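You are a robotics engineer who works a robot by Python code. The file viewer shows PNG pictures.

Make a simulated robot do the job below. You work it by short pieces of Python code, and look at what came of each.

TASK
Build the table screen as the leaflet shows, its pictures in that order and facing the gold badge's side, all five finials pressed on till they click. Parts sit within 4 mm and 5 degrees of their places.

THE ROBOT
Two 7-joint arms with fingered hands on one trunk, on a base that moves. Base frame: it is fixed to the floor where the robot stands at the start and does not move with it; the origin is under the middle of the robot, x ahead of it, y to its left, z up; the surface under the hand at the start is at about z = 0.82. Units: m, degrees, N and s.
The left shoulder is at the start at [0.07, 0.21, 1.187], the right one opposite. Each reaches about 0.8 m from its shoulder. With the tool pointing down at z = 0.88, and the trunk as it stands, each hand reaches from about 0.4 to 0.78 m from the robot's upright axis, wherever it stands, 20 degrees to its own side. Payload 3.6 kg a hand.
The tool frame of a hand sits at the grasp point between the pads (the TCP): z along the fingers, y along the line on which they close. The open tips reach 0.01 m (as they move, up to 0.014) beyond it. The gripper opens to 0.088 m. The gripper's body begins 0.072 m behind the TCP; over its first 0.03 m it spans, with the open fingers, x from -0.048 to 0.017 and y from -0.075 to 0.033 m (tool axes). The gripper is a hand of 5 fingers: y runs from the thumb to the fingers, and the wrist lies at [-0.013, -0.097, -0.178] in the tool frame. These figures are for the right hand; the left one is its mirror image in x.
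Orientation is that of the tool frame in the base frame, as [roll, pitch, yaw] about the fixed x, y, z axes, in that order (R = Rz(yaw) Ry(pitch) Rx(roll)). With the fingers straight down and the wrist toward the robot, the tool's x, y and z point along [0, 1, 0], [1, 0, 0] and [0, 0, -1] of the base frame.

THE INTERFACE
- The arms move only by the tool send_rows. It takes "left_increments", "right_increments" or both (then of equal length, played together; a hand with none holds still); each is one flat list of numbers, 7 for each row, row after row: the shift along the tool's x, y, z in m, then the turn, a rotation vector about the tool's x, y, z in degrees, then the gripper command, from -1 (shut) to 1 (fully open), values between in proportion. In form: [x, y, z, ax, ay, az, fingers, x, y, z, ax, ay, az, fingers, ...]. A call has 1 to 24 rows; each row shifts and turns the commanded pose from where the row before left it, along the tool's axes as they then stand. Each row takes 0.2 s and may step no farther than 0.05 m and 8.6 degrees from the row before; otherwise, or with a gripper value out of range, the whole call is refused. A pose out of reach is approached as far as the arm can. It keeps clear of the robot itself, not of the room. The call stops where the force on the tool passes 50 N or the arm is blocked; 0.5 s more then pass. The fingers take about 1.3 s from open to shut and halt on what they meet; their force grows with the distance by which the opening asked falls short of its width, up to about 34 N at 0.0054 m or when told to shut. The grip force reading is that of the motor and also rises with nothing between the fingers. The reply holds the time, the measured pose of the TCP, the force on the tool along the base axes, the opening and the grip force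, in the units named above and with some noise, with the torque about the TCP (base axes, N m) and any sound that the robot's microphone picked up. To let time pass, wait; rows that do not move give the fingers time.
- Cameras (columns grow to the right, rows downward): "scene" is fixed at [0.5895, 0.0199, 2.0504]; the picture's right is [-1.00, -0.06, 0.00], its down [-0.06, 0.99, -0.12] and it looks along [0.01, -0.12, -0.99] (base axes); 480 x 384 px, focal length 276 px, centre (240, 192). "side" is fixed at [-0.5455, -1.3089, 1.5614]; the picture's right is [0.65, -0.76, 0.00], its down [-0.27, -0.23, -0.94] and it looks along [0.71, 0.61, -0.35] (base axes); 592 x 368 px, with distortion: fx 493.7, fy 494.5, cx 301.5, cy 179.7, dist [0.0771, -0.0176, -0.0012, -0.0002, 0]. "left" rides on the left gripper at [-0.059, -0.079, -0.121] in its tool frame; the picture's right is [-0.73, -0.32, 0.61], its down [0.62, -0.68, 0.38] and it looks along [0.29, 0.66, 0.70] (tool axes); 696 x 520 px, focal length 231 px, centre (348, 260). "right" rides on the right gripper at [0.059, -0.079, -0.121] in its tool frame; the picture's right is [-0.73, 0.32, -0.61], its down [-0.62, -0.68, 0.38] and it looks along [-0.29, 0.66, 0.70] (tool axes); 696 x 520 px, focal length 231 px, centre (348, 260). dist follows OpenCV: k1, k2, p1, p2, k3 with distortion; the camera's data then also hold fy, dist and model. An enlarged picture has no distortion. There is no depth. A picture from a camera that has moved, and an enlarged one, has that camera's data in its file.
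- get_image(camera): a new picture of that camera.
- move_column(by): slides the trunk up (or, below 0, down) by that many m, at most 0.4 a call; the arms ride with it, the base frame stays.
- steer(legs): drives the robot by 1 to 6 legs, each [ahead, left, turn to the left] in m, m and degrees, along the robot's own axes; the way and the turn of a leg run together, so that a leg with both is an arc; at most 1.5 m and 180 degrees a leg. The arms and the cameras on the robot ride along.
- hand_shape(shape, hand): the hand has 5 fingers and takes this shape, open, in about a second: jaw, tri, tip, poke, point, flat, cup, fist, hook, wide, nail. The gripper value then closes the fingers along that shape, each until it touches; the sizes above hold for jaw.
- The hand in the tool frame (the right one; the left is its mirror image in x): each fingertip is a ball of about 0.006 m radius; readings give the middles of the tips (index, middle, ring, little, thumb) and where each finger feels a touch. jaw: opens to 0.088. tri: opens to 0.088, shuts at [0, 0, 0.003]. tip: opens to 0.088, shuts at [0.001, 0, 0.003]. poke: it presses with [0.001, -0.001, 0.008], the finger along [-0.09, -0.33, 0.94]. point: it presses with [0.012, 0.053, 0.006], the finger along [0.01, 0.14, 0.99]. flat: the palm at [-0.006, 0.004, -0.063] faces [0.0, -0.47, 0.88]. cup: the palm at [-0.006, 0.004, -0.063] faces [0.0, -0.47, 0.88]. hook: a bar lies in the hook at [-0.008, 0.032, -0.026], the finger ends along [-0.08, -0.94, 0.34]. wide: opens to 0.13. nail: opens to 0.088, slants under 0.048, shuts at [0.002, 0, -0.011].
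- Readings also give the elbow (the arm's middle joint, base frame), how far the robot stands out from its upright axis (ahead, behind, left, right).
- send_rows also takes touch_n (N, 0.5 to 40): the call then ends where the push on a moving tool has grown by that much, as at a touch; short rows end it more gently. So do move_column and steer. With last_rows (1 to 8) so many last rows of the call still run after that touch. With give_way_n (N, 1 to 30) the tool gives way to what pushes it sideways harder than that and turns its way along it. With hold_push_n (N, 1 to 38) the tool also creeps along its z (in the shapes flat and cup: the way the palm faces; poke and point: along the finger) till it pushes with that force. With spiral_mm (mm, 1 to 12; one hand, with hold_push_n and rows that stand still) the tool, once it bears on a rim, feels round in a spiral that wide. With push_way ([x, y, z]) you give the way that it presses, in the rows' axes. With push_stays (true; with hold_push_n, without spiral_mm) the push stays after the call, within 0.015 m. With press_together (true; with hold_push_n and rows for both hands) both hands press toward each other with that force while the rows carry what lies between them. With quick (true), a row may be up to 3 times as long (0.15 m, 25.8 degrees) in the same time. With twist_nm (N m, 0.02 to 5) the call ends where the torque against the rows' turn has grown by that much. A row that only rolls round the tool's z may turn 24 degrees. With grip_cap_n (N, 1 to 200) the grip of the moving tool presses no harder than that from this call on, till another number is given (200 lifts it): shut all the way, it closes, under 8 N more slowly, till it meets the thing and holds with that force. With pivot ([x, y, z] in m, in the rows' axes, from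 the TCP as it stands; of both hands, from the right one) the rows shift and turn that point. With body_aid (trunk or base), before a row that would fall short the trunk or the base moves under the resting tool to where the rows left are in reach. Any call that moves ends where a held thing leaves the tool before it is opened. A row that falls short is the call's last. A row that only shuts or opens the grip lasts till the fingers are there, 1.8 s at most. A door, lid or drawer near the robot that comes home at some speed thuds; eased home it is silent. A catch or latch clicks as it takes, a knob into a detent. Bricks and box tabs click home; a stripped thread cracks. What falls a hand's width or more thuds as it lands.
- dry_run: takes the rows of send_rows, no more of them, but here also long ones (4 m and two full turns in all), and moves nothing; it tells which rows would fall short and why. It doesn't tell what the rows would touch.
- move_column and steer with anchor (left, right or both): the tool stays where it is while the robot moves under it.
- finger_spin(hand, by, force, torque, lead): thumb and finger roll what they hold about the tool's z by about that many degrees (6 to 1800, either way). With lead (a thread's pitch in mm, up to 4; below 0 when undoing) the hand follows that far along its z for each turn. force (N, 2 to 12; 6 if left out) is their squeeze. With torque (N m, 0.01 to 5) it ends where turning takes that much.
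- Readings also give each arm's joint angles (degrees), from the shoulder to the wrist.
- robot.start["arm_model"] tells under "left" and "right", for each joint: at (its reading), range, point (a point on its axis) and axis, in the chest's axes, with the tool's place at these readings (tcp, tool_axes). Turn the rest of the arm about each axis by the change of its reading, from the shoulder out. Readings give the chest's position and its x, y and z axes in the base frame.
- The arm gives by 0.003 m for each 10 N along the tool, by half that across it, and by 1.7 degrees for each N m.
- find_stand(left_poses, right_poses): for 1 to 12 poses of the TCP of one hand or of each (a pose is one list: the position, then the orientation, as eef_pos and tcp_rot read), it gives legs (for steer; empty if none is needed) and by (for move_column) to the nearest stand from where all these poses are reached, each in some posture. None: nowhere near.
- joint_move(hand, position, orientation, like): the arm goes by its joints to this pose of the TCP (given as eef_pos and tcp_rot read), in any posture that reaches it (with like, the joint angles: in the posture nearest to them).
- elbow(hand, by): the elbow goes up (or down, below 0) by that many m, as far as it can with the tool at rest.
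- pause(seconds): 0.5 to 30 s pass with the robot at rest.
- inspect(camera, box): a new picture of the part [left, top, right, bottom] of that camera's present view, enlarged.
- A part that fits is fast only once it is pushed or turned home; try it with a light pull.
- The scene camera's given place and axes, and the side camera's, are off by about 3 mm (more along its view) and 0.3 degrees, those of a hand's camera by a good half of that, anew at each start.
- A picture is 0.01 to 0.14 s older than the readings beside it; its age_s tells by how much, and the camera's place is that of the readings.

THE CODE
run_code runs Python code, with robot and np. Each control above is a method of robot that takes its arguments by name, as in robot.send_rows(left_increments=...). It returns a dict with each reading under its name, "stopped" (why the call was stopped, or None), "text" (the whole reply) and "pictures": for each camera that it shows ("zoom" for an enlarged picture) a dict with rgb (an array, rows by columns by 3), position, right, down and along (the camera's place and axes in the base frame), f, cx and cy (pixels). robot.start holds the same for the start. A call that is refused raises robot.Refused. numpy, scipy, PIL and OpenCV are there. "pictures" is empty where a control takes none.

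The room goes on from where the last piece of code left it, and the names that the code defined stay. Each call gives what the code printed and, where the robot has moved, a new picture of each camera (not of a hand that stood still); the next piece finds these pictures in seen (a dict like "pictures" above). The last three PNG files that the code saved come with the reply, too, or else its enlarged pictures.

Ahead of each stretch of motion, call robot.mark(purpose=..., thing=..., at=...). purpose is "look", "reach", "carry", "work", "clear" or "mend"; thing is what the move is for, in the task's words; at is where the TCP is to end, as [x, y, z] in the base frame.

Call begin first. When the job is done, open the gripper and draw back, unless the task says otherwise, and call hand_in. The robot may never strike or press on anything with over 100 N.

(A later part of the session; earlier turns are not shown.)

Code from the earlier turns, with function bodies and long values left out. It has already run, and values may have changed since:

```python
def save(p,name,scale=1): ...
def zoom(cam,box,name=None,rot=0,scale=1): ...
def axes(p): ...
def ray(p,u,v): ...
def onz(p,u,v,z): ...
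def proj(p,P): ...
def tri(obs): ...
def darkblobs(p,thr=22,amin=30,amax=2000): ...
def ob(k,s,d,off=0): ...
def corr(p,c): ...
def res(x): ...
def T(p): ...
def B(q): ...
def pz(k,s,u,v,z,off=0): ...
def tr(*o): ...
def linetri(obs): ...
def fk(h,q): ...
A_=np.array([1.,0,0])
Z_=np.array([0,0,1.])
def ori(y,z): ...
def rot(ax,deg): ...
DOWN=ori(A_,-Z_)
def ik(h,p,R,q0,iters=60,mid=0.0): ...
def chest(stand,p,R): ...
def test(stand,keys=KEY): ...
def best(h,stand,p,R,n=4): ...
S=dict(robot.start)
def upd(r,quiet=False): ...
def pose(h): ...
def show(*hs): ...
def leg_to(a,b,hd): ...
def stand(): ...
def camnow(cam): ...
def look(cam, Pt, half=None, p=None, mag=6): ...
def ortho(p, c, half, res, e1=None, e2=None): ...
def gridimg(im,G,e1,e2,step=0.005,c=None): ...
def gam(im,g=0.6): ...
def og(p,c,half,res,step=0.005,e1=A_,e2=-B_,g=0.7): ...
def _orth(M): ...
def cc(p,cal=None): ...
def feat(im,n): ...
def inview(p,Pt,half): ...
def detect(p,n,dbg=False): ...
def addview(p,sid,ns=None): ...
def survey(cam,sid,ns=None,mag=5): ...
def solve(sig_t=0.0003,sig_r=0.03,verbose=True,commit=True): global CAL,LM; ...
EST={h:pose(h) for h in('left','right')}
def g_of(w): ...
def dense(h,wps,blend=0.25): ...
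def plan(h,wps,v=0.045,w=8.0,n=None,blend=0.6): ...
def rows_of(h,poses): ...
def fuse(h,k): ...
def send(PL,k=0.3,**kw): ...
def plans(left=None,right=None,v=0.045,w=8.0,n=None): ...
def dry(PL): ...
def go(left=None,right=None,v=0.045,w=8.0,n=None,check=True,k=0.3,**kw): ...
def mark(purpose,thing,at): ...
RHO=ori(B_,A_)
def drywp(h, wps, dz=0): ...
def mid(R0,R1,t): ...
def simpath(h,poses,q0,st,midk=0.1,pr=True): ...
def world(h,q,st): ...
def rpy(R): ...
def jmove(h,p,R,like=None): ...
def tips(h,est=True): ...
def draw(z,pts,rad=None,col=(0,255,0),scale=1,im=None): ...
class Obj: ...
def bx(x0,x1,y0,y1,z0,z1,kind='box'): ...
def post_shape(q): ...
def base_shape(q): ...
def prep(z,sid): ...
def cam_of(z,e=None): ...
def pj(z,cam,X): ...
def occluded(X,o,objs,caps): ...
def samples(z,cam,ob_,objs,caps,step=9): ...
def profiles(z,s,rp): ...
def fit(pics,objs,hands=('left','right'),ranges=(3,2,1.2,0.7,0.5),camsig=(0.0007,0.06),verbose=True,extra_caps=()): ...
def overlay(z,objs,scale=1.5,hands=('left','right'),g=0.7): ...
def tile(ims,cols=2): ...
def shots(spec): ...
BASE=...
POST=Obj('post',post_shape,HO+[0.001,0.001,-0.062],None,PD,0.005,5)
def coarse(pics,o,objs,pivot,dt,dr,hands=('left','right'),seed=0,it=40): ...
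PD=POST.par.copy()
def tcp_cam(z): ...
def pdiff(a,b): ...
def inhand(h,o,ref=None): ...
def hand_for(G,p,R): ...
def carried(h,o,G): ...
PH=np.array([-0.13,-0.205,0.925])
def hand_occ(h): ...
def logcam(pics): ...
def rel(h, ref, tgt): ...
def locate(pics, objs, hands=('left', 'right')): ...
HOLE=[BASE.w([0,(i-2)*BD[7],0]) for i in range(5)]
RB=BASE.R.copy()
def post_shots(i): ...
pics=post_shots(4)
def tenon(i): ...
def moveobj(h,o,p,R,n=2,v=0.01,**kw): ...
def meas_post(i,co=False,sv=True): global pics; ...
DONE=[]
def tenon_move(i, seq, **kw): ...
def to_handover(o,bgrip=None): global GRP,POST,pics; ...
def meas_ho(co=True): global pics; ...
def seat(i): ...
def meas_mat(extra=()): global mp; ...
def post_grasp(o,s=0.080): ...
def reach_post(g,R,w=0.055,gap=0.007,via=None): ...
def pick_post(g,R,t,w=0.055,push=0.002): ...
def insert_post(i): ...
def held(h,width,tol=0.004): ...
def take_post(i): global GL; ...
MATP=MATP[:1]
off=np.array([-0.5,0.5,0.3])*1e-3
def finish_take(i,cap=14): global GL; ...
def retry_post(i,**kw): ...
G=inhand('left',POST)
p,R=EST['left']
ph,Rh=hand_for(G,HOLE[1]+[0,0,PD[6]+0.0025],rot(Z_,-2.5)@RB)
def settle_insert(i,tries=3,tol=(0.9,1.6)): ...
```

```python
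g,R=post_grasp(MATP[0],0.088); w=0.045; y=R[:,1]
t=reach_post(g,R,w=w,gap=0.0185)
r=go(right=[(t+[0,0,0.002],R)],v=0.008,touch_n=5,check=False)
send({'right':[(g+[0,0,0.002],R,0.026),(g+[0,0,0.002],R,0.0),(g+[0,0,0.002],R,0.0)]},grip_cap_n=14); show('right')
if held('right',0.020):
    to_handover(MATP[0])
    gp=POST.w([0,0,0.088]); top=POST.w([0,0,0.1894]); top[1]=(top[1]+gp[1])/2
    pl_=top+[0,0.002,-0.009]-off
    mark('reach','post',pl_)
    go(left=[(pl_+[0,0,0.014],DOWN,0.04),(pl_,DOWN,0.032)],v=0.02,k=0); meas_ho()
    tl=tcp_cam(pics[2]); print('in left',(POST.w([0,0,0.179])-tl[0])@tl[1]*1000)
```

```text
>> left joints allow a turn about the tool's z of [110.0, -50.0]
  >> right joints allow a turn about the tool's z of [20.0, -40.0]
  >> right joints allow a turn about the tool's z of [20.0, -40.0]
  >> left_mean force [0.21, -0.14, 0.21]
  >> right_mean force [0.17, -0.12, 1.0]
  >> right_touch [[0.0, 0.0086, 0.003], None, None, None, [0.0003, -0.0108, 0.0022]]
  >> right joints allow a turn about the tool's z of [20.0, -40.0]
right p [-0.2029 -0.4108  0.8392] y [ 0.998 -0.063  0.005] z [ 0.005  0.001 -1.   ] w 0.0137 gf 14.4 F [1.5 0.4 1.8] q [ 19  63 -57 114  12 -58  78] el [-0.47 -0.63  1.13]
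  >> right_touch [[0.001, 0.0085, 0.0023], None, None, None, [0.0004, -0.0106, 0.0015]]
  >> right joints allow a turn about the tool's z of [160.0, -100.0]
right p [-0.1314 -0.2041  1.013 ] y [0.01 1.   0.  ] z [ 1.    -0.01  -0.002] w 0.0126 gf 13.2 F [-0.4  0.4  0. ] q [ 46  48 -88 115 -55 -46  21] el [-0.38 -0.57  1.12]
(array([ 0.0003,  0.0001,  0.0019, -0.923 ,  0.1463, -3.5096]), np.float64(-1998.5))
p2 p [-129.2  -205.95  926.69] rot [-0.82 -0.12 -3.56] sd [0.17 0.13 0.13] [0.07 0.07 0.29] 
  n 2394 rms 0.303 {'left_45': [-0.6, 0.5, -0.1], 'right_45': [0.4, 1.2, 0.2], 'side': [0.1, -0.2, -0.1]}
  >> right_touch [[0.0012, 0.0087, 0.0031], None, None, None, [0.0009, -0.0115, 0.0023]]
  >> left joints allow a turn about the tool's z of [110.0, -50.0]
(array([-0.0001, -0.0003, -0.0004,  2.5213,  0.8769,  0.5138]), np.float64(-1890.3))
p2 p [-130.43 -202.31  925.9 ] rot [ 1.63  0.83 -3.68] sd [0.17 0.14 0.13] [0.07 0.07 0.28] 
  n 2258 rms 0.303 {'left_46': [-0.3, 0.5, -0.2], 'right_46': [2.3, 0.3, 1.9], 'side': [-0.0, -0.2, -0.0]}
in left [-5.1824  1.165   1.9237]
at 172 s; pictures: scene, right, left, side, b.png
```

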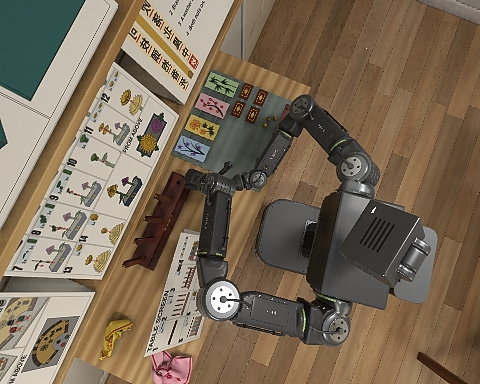

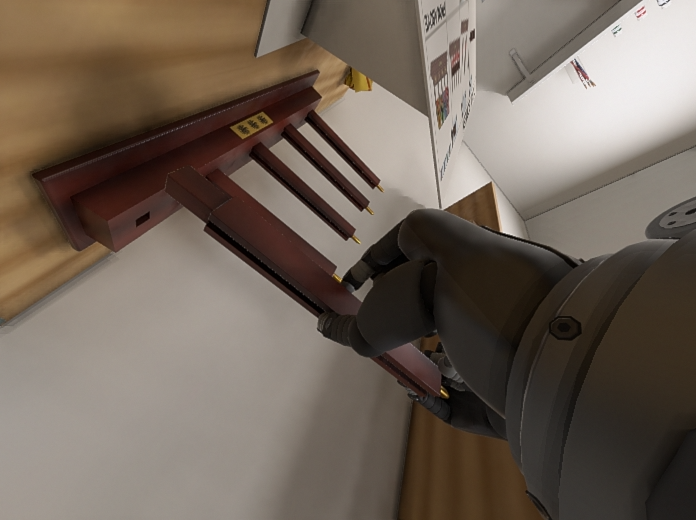

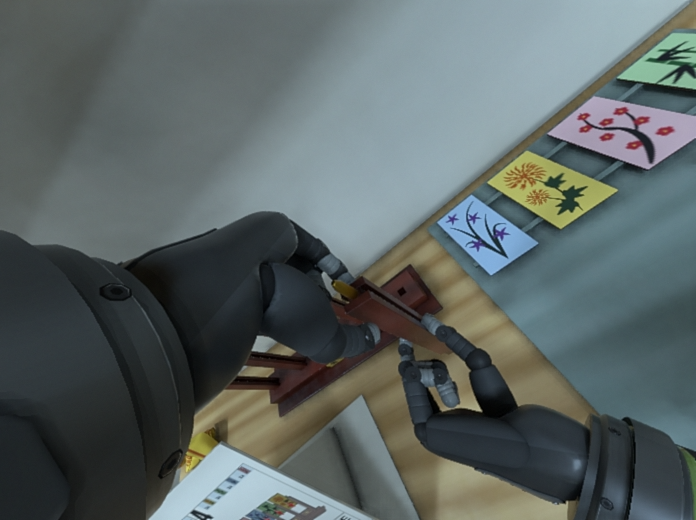

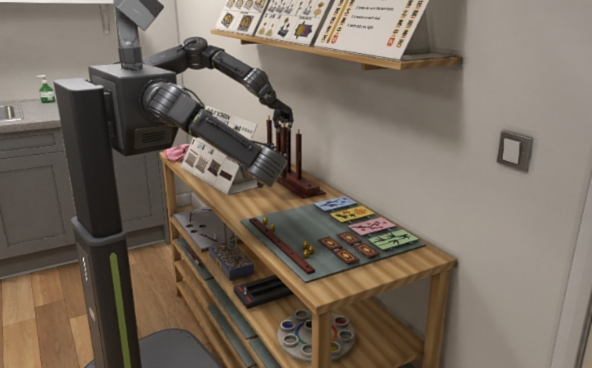

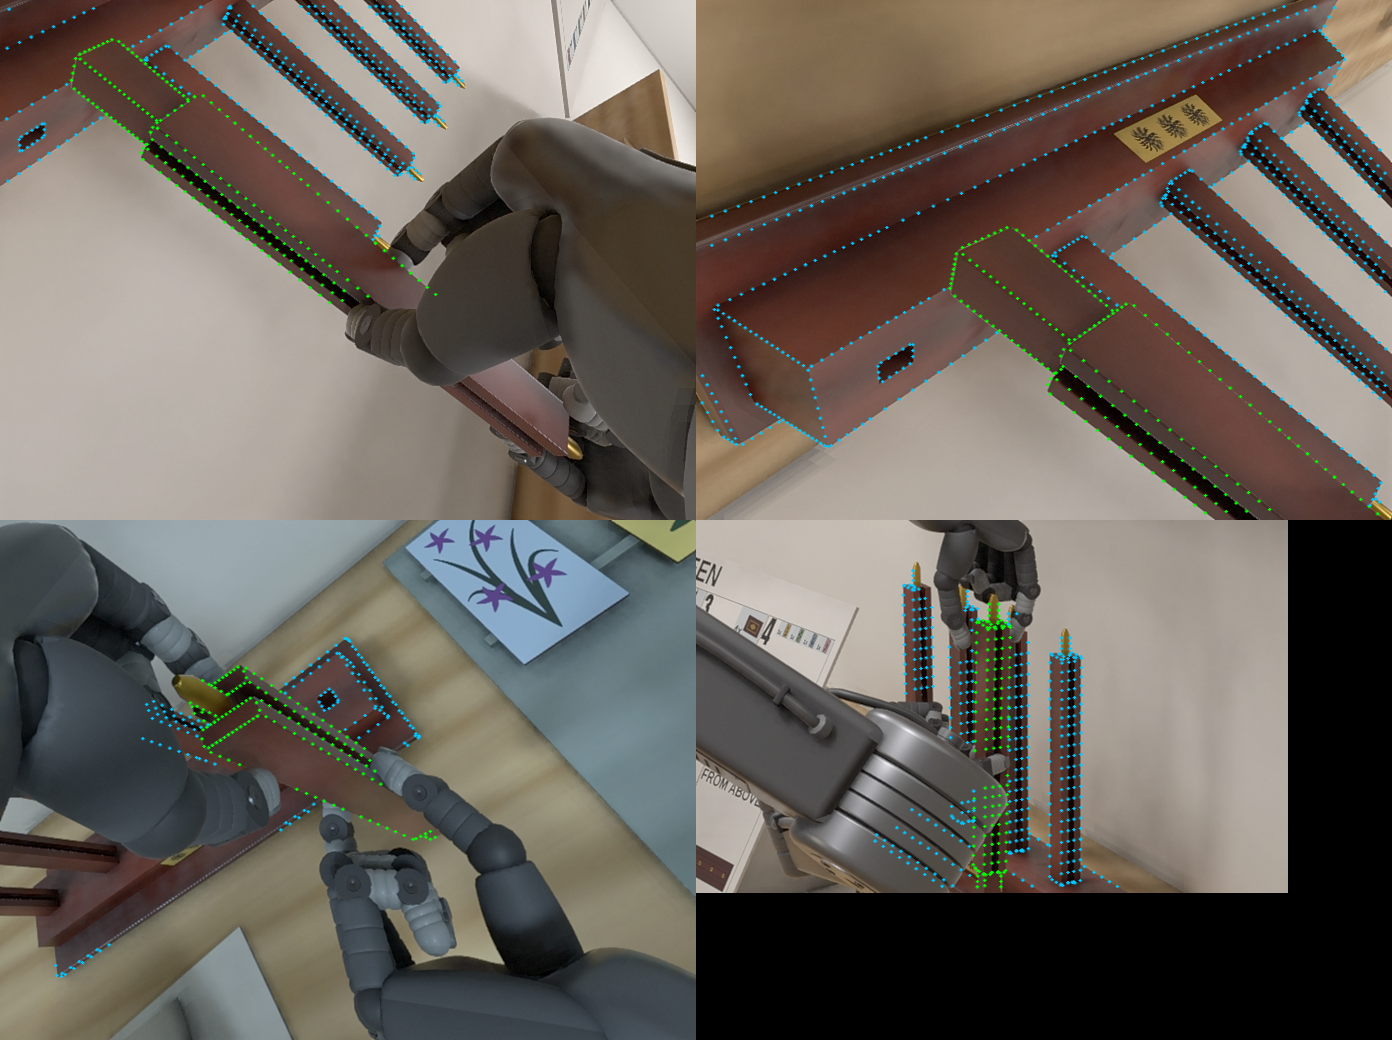

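```python
p,R=EST['left']; send({'left':[(p+[0.0008,-0.004,-0.001],rot(Z_,-2.5)@R,0.025)]},k=0)
if finish_take(0,cap=26):
    if settle_insert(0): seat(0)
```

```text
>> right_touch [[0.0008, 0.009, 0.003], None, None, None, [0.0009, -0.0117, 0.0016]]
  >> left joints allow a turn about the tool's z of [110.0, -50.0]
  >> left_mean force [0.23, 0.03, 0.02]
  >> left_touch [[-0.0009, 0.0089, 0.0036], None, None, None, [0.0001, -0.01, 0.0023]]
  >> right_mean force [-0.34, 0.07, -0.22]
  >> right_touch [[0.0011, 0.0092, 0.0034], None, None, None, [0.0013, -0.0115, 0.0022]]
  >> left joints allow a turn about the tool's z of [110.0, -50.0]
left p [-0.1286 -0.2067  1.1056] y [ 0.999 -0.042  0.002] z [ 0.002 -0.002 -1.   ] w 0.0079 gf 25.8 F [ 0.7 -0.3 -0.1] q [ 107    4 -108   90   69  -65   83] el [-0.35  0.07  1.35]
  >> left_touch [[-0.0002, 0.0091, 0.0048], None, None, None, [0.0007, -0.0087, 0.0036]]
  >> right joints allow a turn about the tool's z of [160.0, -60.0]
  >> left_touch [[0.0003, 0.0091, 0.0031], None, None, None, [0.0001, -0.0092, 0.0029]]
  >> left joints allow a turn about the tool's z of [50.0, -30.0]
left p [-0.003  -0.1747  1.0711] y [1.    0.02  0.012] z [ 0.013 -0.029 -0.999] w 0.0079 gf 25.6 F [ 0.1 -0.7  0.4] q [  92   -4 -101   50   68  -57   57] el [-0.33  0.03  1.28]
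p2 p [  -3.45 -173.98  891.94] rot [ 0.68  0.64 -0.65] sd [0.08 0.06 0.08] [0.04 0.06 0.2 ] 
  n 2567 rms 0.272 {'left_47': [-0.2, -0.7, 0.4], 'right_47': [1.1, -0.3, 1.7], 'side': [-0.1, -0.0, 0.1]}
tenon (array([-2.37,  2.69,  9.4 ]), array([ 0.68,  0.61, -0.71]))
  >> left_touch [[-0.0013, 0.0092, 0.0028], None, None, None, [-0.0025, -0.0094, 0.0032]]
  >> left joints allow a turn about the tool's z of [50.0, -30.0]
p2 p [   0.14 -183.08  885.51] rot [-1.56 -0.22  7.56] sd [0.07 0.05 0.08] [0.04 0.05 0.2 ] 
  n 2537 rms 0.273 {'left_48': [0.5, 0.3, 0.6], 'right_48': [1.4, -0.4, 1.5], 'side': [-0.2, -0.2, 0.1]}
tenon (array([ 1.64, -7.42,  2.98]), array([-1.55, -0.24,  7.49]))
  >> left_touch [[0.0003, 0.0094, 0.0034], None, None, None, [-0.002, -0.0096, 0.0033]]
  >> left joints allow a turn about the tool's z of [50.0, -40.0]
p2 p [  -1.74 -173.91  883.99] rot [ 0.38  0.21 -2.18] sd [0.07 0.06 0.08] [0.04 0.05 0.19] 
  n 2541 rms 0.268 {'left_49': [0.5, -0.5, 1.1], 'right_49': [1.5, -0.5, 1.7], 'side': [-0.2, -0.2, 0.1]}
tenon (array([-0.46,  2.63,  1.45]), array([ 0.39,  0.18, -2.25]))
  >> left_touch [[0.0, 0.0084, 0.0043], None, None, None, [-0.0012, -0.0089, 0.0031]]
  >> left joints allow a turn about the tool's z of [50.0, -40.0]
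p2 p [  -1.92 -174.94  883.88] rot [0.46 0.19 0.11] sd [0.09 0.06 0.09] [0.04 0.06 0.19] 
  n 2552 rms 0.266 {'left_50': [-0.8, -0.8, 1.5], 'right_50': [1.6, -0.5, 1.6], 'side': [-0.2, -0.2, 0.1]}
tenon (array([-0.64,  1.63,  1.34]), array([0.46, 0.16, 0.04]))
at 182 s; pictures: scene, right, left, side, b.png
```

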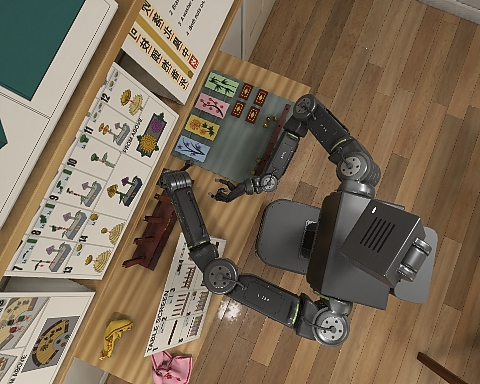

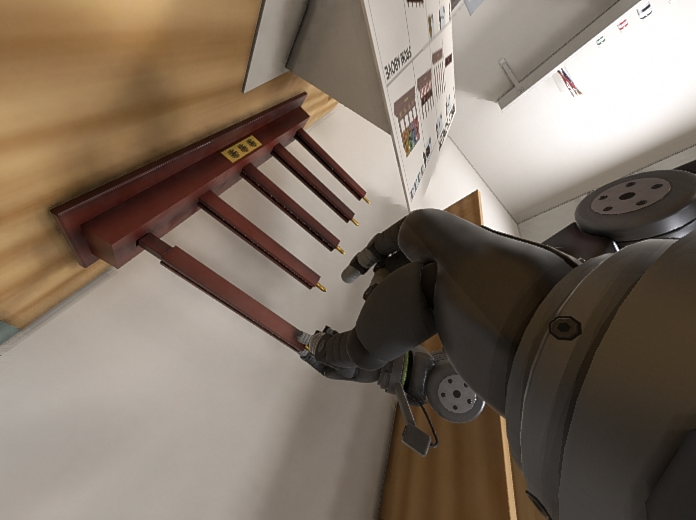

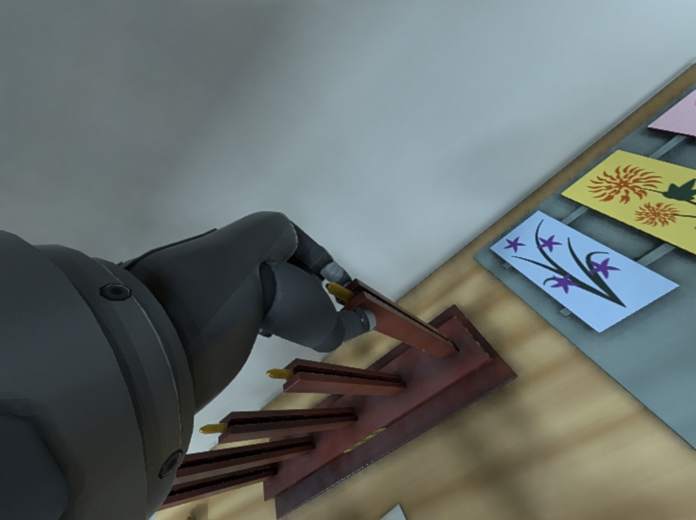

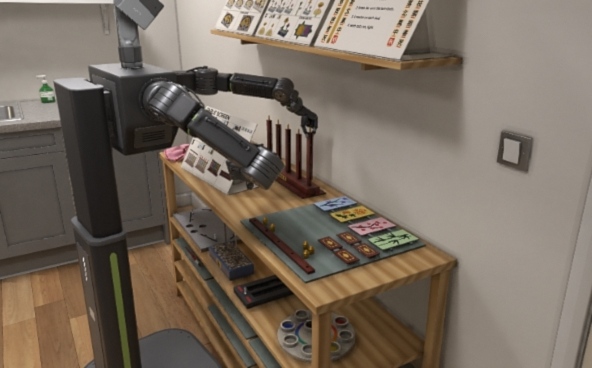

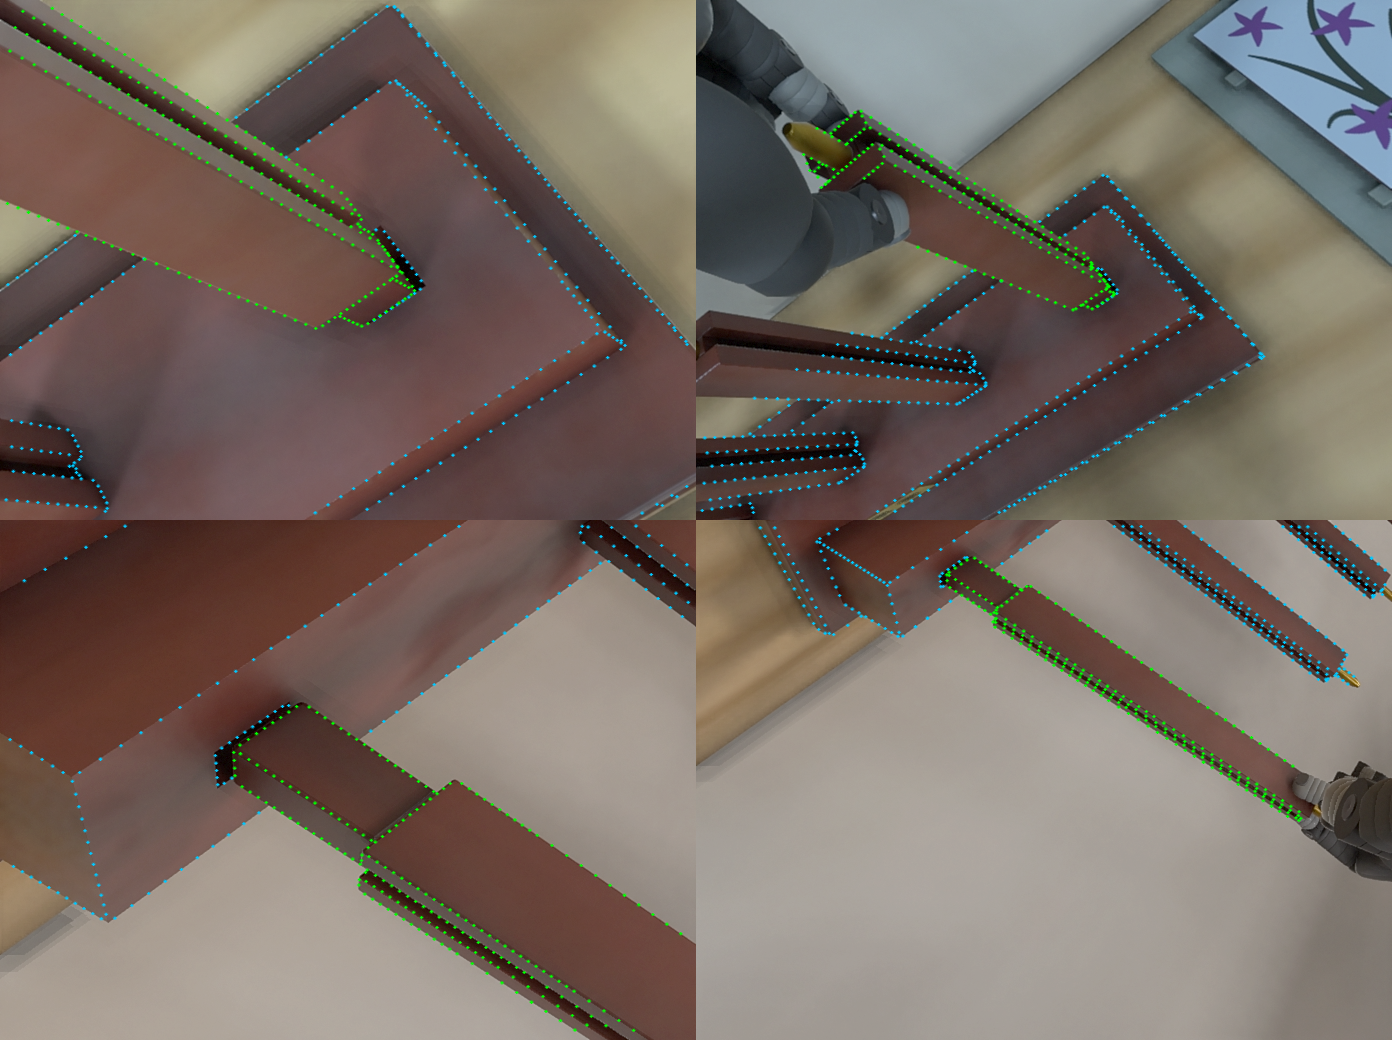

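```python
mark('work','post',EST['left'][0]-[0,0,0.027])
tenon_move(0,[(0,-0.5,1.2)]); meas_post(0,co=True); e,a=tenon(0)
if abs(e[:2]).max()<1.0 and abs(a[2])<1.6:
    lead=-0.5*(e[1]+0.5)
    tenon_move(0,[(0,lead,0.6),(0,lead,-0.6),(0,0,-2.5),(0,0,-4.5),(0,0,-7)],touch_n=4); meas_post(0,co=True)
    if tenon(0)[0][2]<-4: seat(0)
```

```text
>> left_touch [[0.0006, 0.0055, 0.0037], [0.0023, -0.0042, -0.0316], None, None, [0.0133, -0.0069, 0.0002]]
  >> left joints allow a turn about the tool's z of [50.0, -30.0]
p2 p [  -1.63 -176.73  882.56] rot [-0.38  0.3   1.95] sd [0.1  0.09 0.11] [0.07 0.07 0.61] 
  n 1783 rms 0.297 {'left_51': [0.5, -1.8, 0.1], 'right_51': [1.4, -0.5, 1.5], 'side': [-0.1, -0.2, 0.1]}
tenon (array([-0.4 , -0.54,  0.02]), array([-0.37,  0.27,  1.88]))
at 183 s; pictures: scene, side, b.png
```

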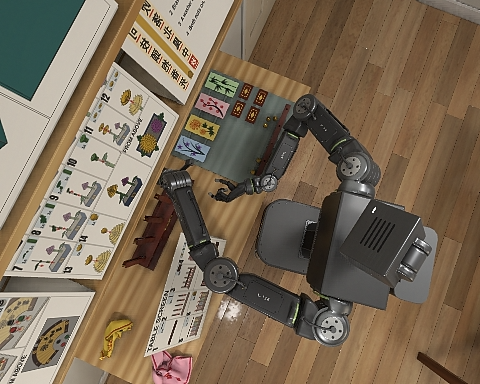

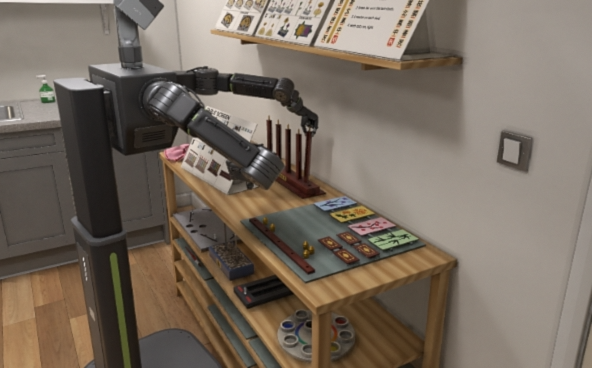

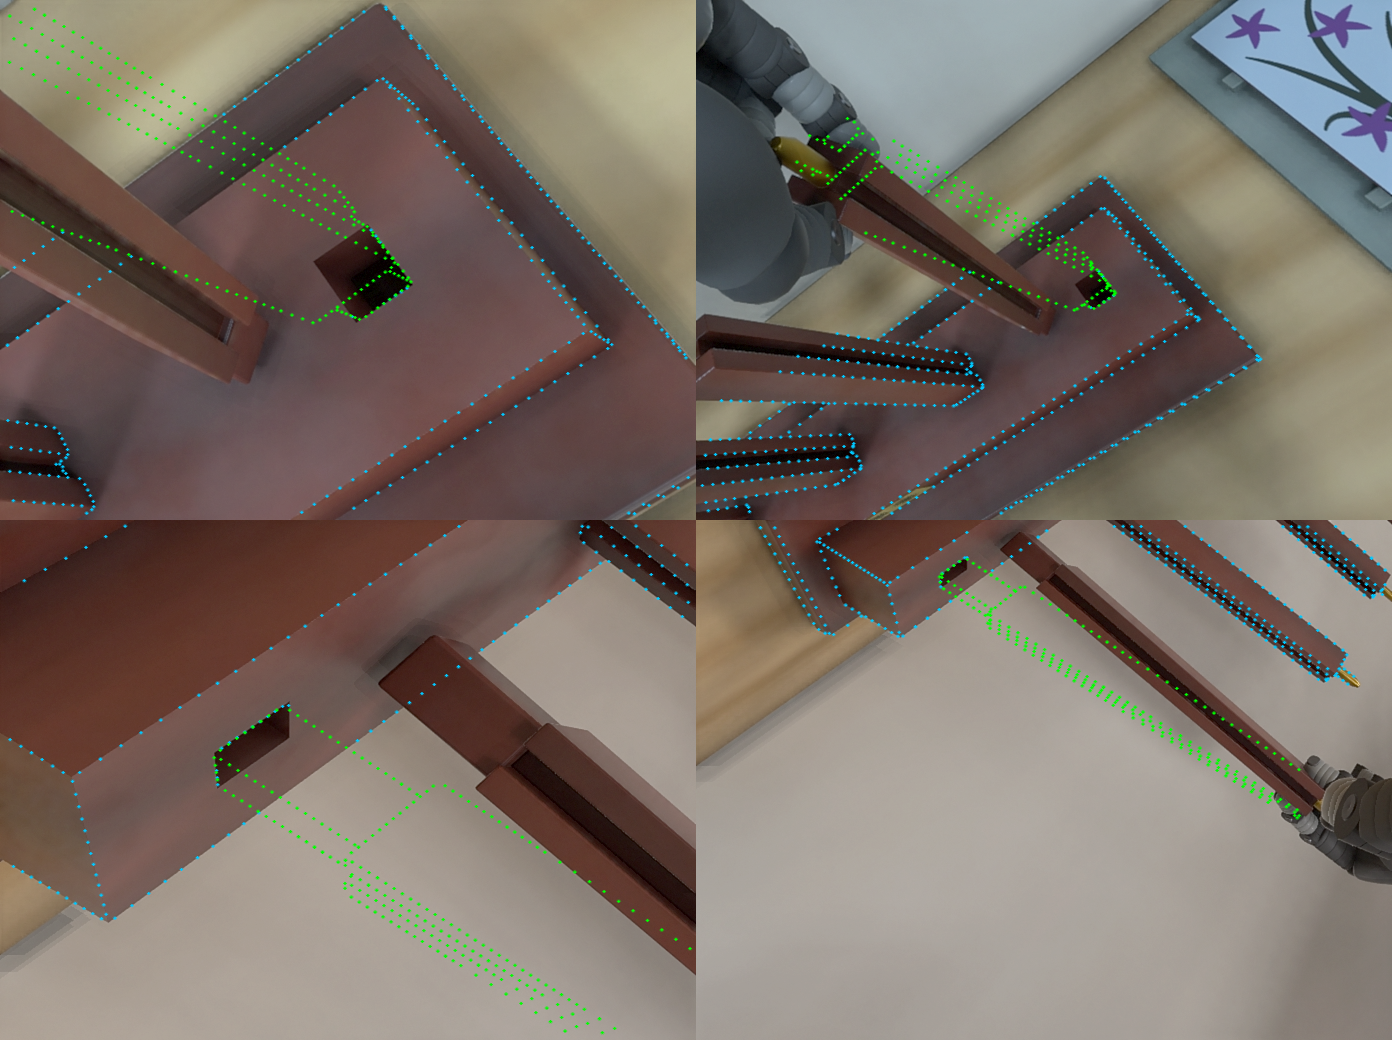

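```python
show(); print(S['left_fingertips'])
ob_=[BASE,POST]+DONE
pics=shots([('left',HOLE[0]+[0,0.02,0.06],2.5),('left',EST['left'][0],4),('right',HOLE[0]+[0,0.02,0.1],2.2),('side',HOLE[0]+[0,0.02,0.12],6),('side',EST['left'][0],14)])
locate(pics,ob_)
piv=EST['left'][0]+[0,0.006,-0.003]; POST.R=rot(A_,8)@rot(Z_,-50); POST.p=piv-POST.R@[0,0,0.177]
print(coarse(pics[:4],POST,ob_,piv,0.007,[6,6,25])); fit(pics[:4],ob_,ranges=(2,1.2,0.7,0.5)); print(tenon(0))
print('tips in post frame',((tips('left')-POST.p)@POST.R*1000).round(1))
save(tile([overlay(z,ob_,1.1) for z in pics[:3]+pics[4:]]),'b.png')
```

```text
left p [-0.0004 -0.1766  1.0628] y [ 0.998 -0.055  0.026] z [ 0.025 -0.022 -0.999] w 0.0065 gf 25.8 F [ 0.  -0.1  0.1] q [ 88  -3 -94  50  62 -58  51] el [-0.33  0.03  1.26]
right p [-0.1737 -0.205   1.0144] y [0.002 1.    0.002] z [ 1.    -0.002 -0.005] w 0.0423 gf 0.1 F [-0.3  0.8 -1.1] q [ 43  50 -90 122 -57 -51  18] el [-0.39 -0.58  1.12]
[[-0.0024, 0.006, 0.0018], [0.0069, -0.0019, -0.0502], [0.0219, -0.004, -0.0546], [0.0306, -0.0053, -0.0591], [0.0156, -0.0084, -0.0009]]
(array([-0.0004, -0.    ,  0.0028, -0.4827, -0.4976, -4.7794]), np.float64(-2214.8))
p2 p [   0.76 -148.13  886.51] rot [  7.19   2.54 -53.58] sd [0.1  0.09 0.14] [0.05 0.06 0.17] 
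  n 2576 rms 0.295 {'left_52': [0.2, -1.7, 0.1], 'right_52': [1.3, -0.1, 1.3], 'side': [0.0, -0.1, 0.1]}
(array([ 2.58, 31.49,  4.18]), array([  7.21,   2.52, -53.64]))
tips in post frame [[ 11.1  -0.1 176.6]
 [ -7.3   4.1 226.5]
 [-20.6  12.3 228.6]
 [-28.6  17.2 231.8]
 [-12.1   0.4 176.4]]
at 183 s; pictures: b.png
```

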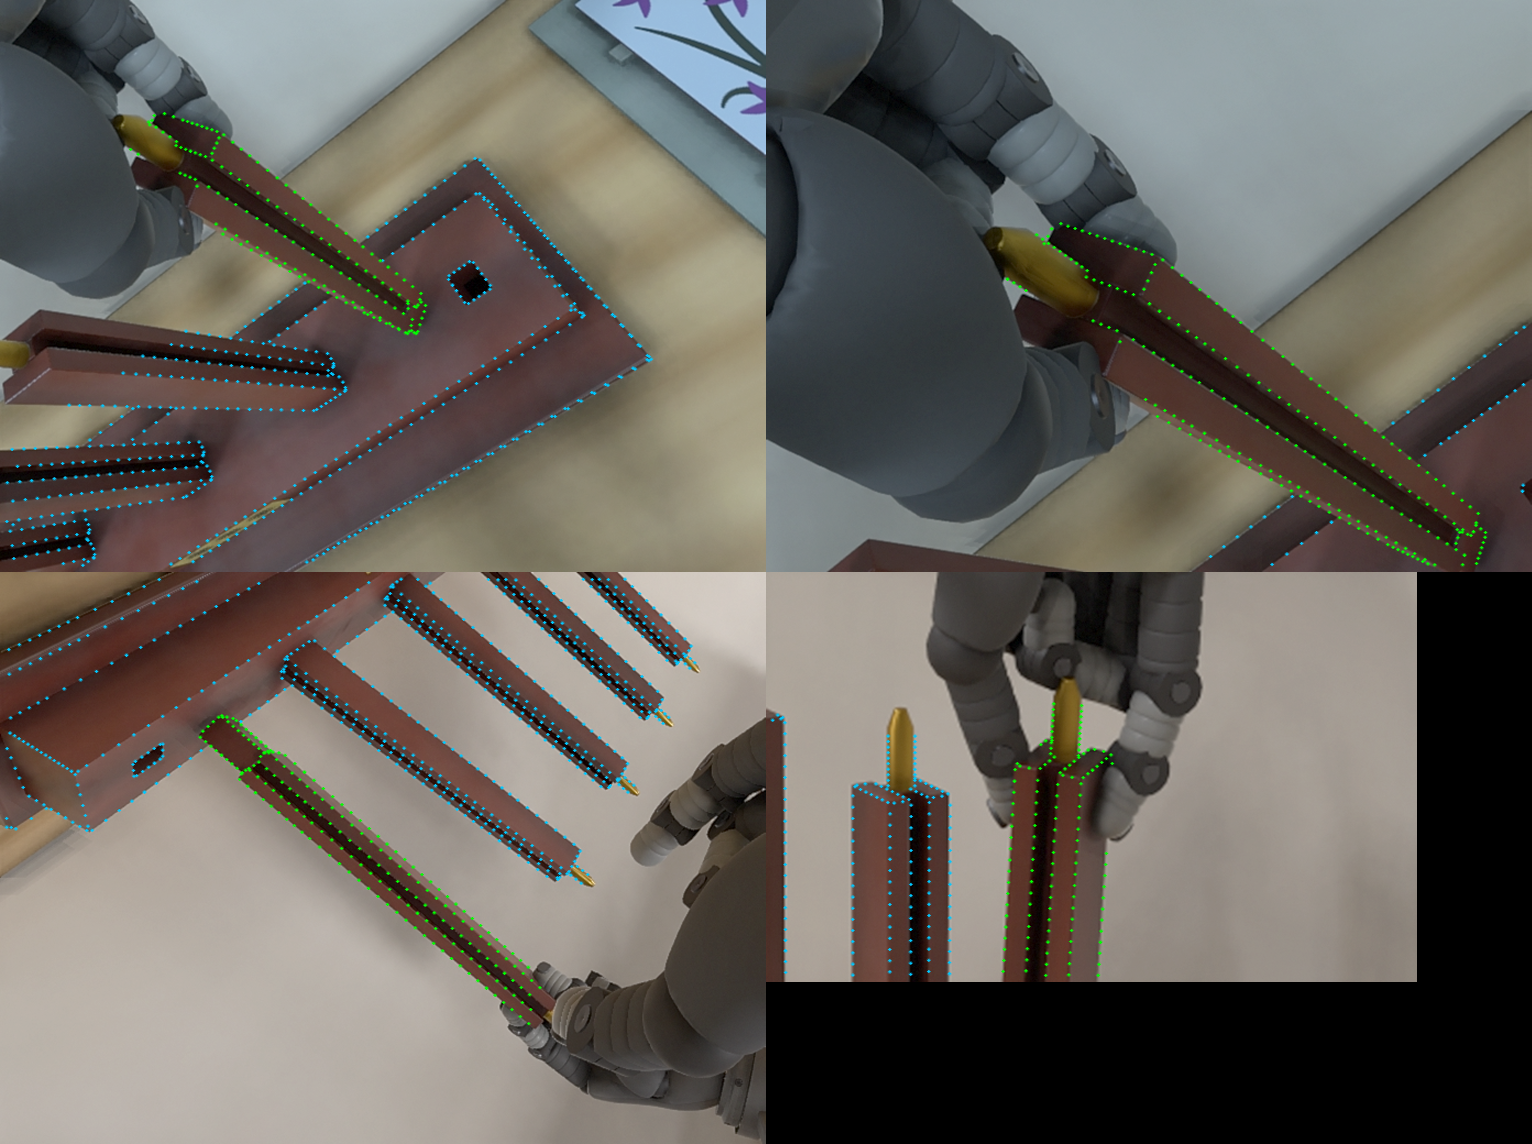

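```python
def quality(M,o):
    return sum(len(m[2]) for m in M if m[1] is o)
G=inhand('left',POST); ph,Rh=hand_for(G,PH,rot(Z_,-12)); p,R=EST['left']
mark('mend','post',ph)
r=go(left=[(p+[-0.012,-0.002,0.022],R),(ph,Rh)],right=[(EST['right'][0]+[-0.004,0,0],RHO,0.088)],v=0.035,w=7); carried('left',POST,G); show(); print(S['left_fingertips'])
pics=shots([('right',PH+[0,0,0.07],1.8),('right',[0,-0.1,0.85],2.5),('left',PH+[0,0,0.1],2.2),('side',PH+[0,0,0.12],5)])
locate(pics,ob_); print(coarse(pics,POST,ob_,EST['left'][0],0.008,[10,10,35])); fit(pics,ob_,ranges=(2,1.2,0.7,0.5))
save(tile([overlay(z,ob_,1.0) for z in pics]),'b.png')
```

```text
STOPPED: stopped in row 8 (left hand): the held thing left the tool; the commanded pose is now the measured one
  >> left joints allow a turn about the tool's z of [80.0, -30.0]
  >> right joints allow a turn about the tool's z of [160.0, -60.0]
  >> stopped in row 8 (left hand) the held thing left the tool; the commanded pose is now the measured one
left p [-0.126  -0.2081  1.1034] y [0.784 0.62  0.017] z [ 0.106 -0.107 -0.989] w 0.0012 gf 0.2 F [ 0.  -0.1  0.6] q [ 108   -6 -111   82   73  -81  123] el [-0.35  0.02  1.36]
right p [-0.1777 -0.2052  1.0131] y [0.002 1.    0.004] z [ 1.    -0.002 -0.006] w 0.0828 gf 0.0 F [-0.2  0.5  0.2] q [ 43  50 -90 122 -57 -51  18] el [-0.39 -0.58  1.11]
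[[-0.002, -0.0016, 0.0022], [0.0075, -0.0026, -0.0401], [0.0206, -0.0051, -0.0461], [0.0305, -0.0073, -0.0519], [-0.0114, 0.0024, -0.0009]]
(array([ -0.0036,   0.0018,   0.0035,   6.0888,  -0.8094, -34.9772]), np.float64(-866.6))
p2 p [-122.01 -183.59  930.47] rot [  6.61  -0.89 -50.55] sd [0.32 0.26 0.2 ] [0.2  0.19 0.58] 
  n 2205 rms 0.318 {'left_53': [0.4, -1.0, 0.2], 'right_53': [1.5, 0.7, 2.5], 'side': [0.0, -0.2, 0.0]}
at 185 s; pictures: scene, right, left, side, b.png
```

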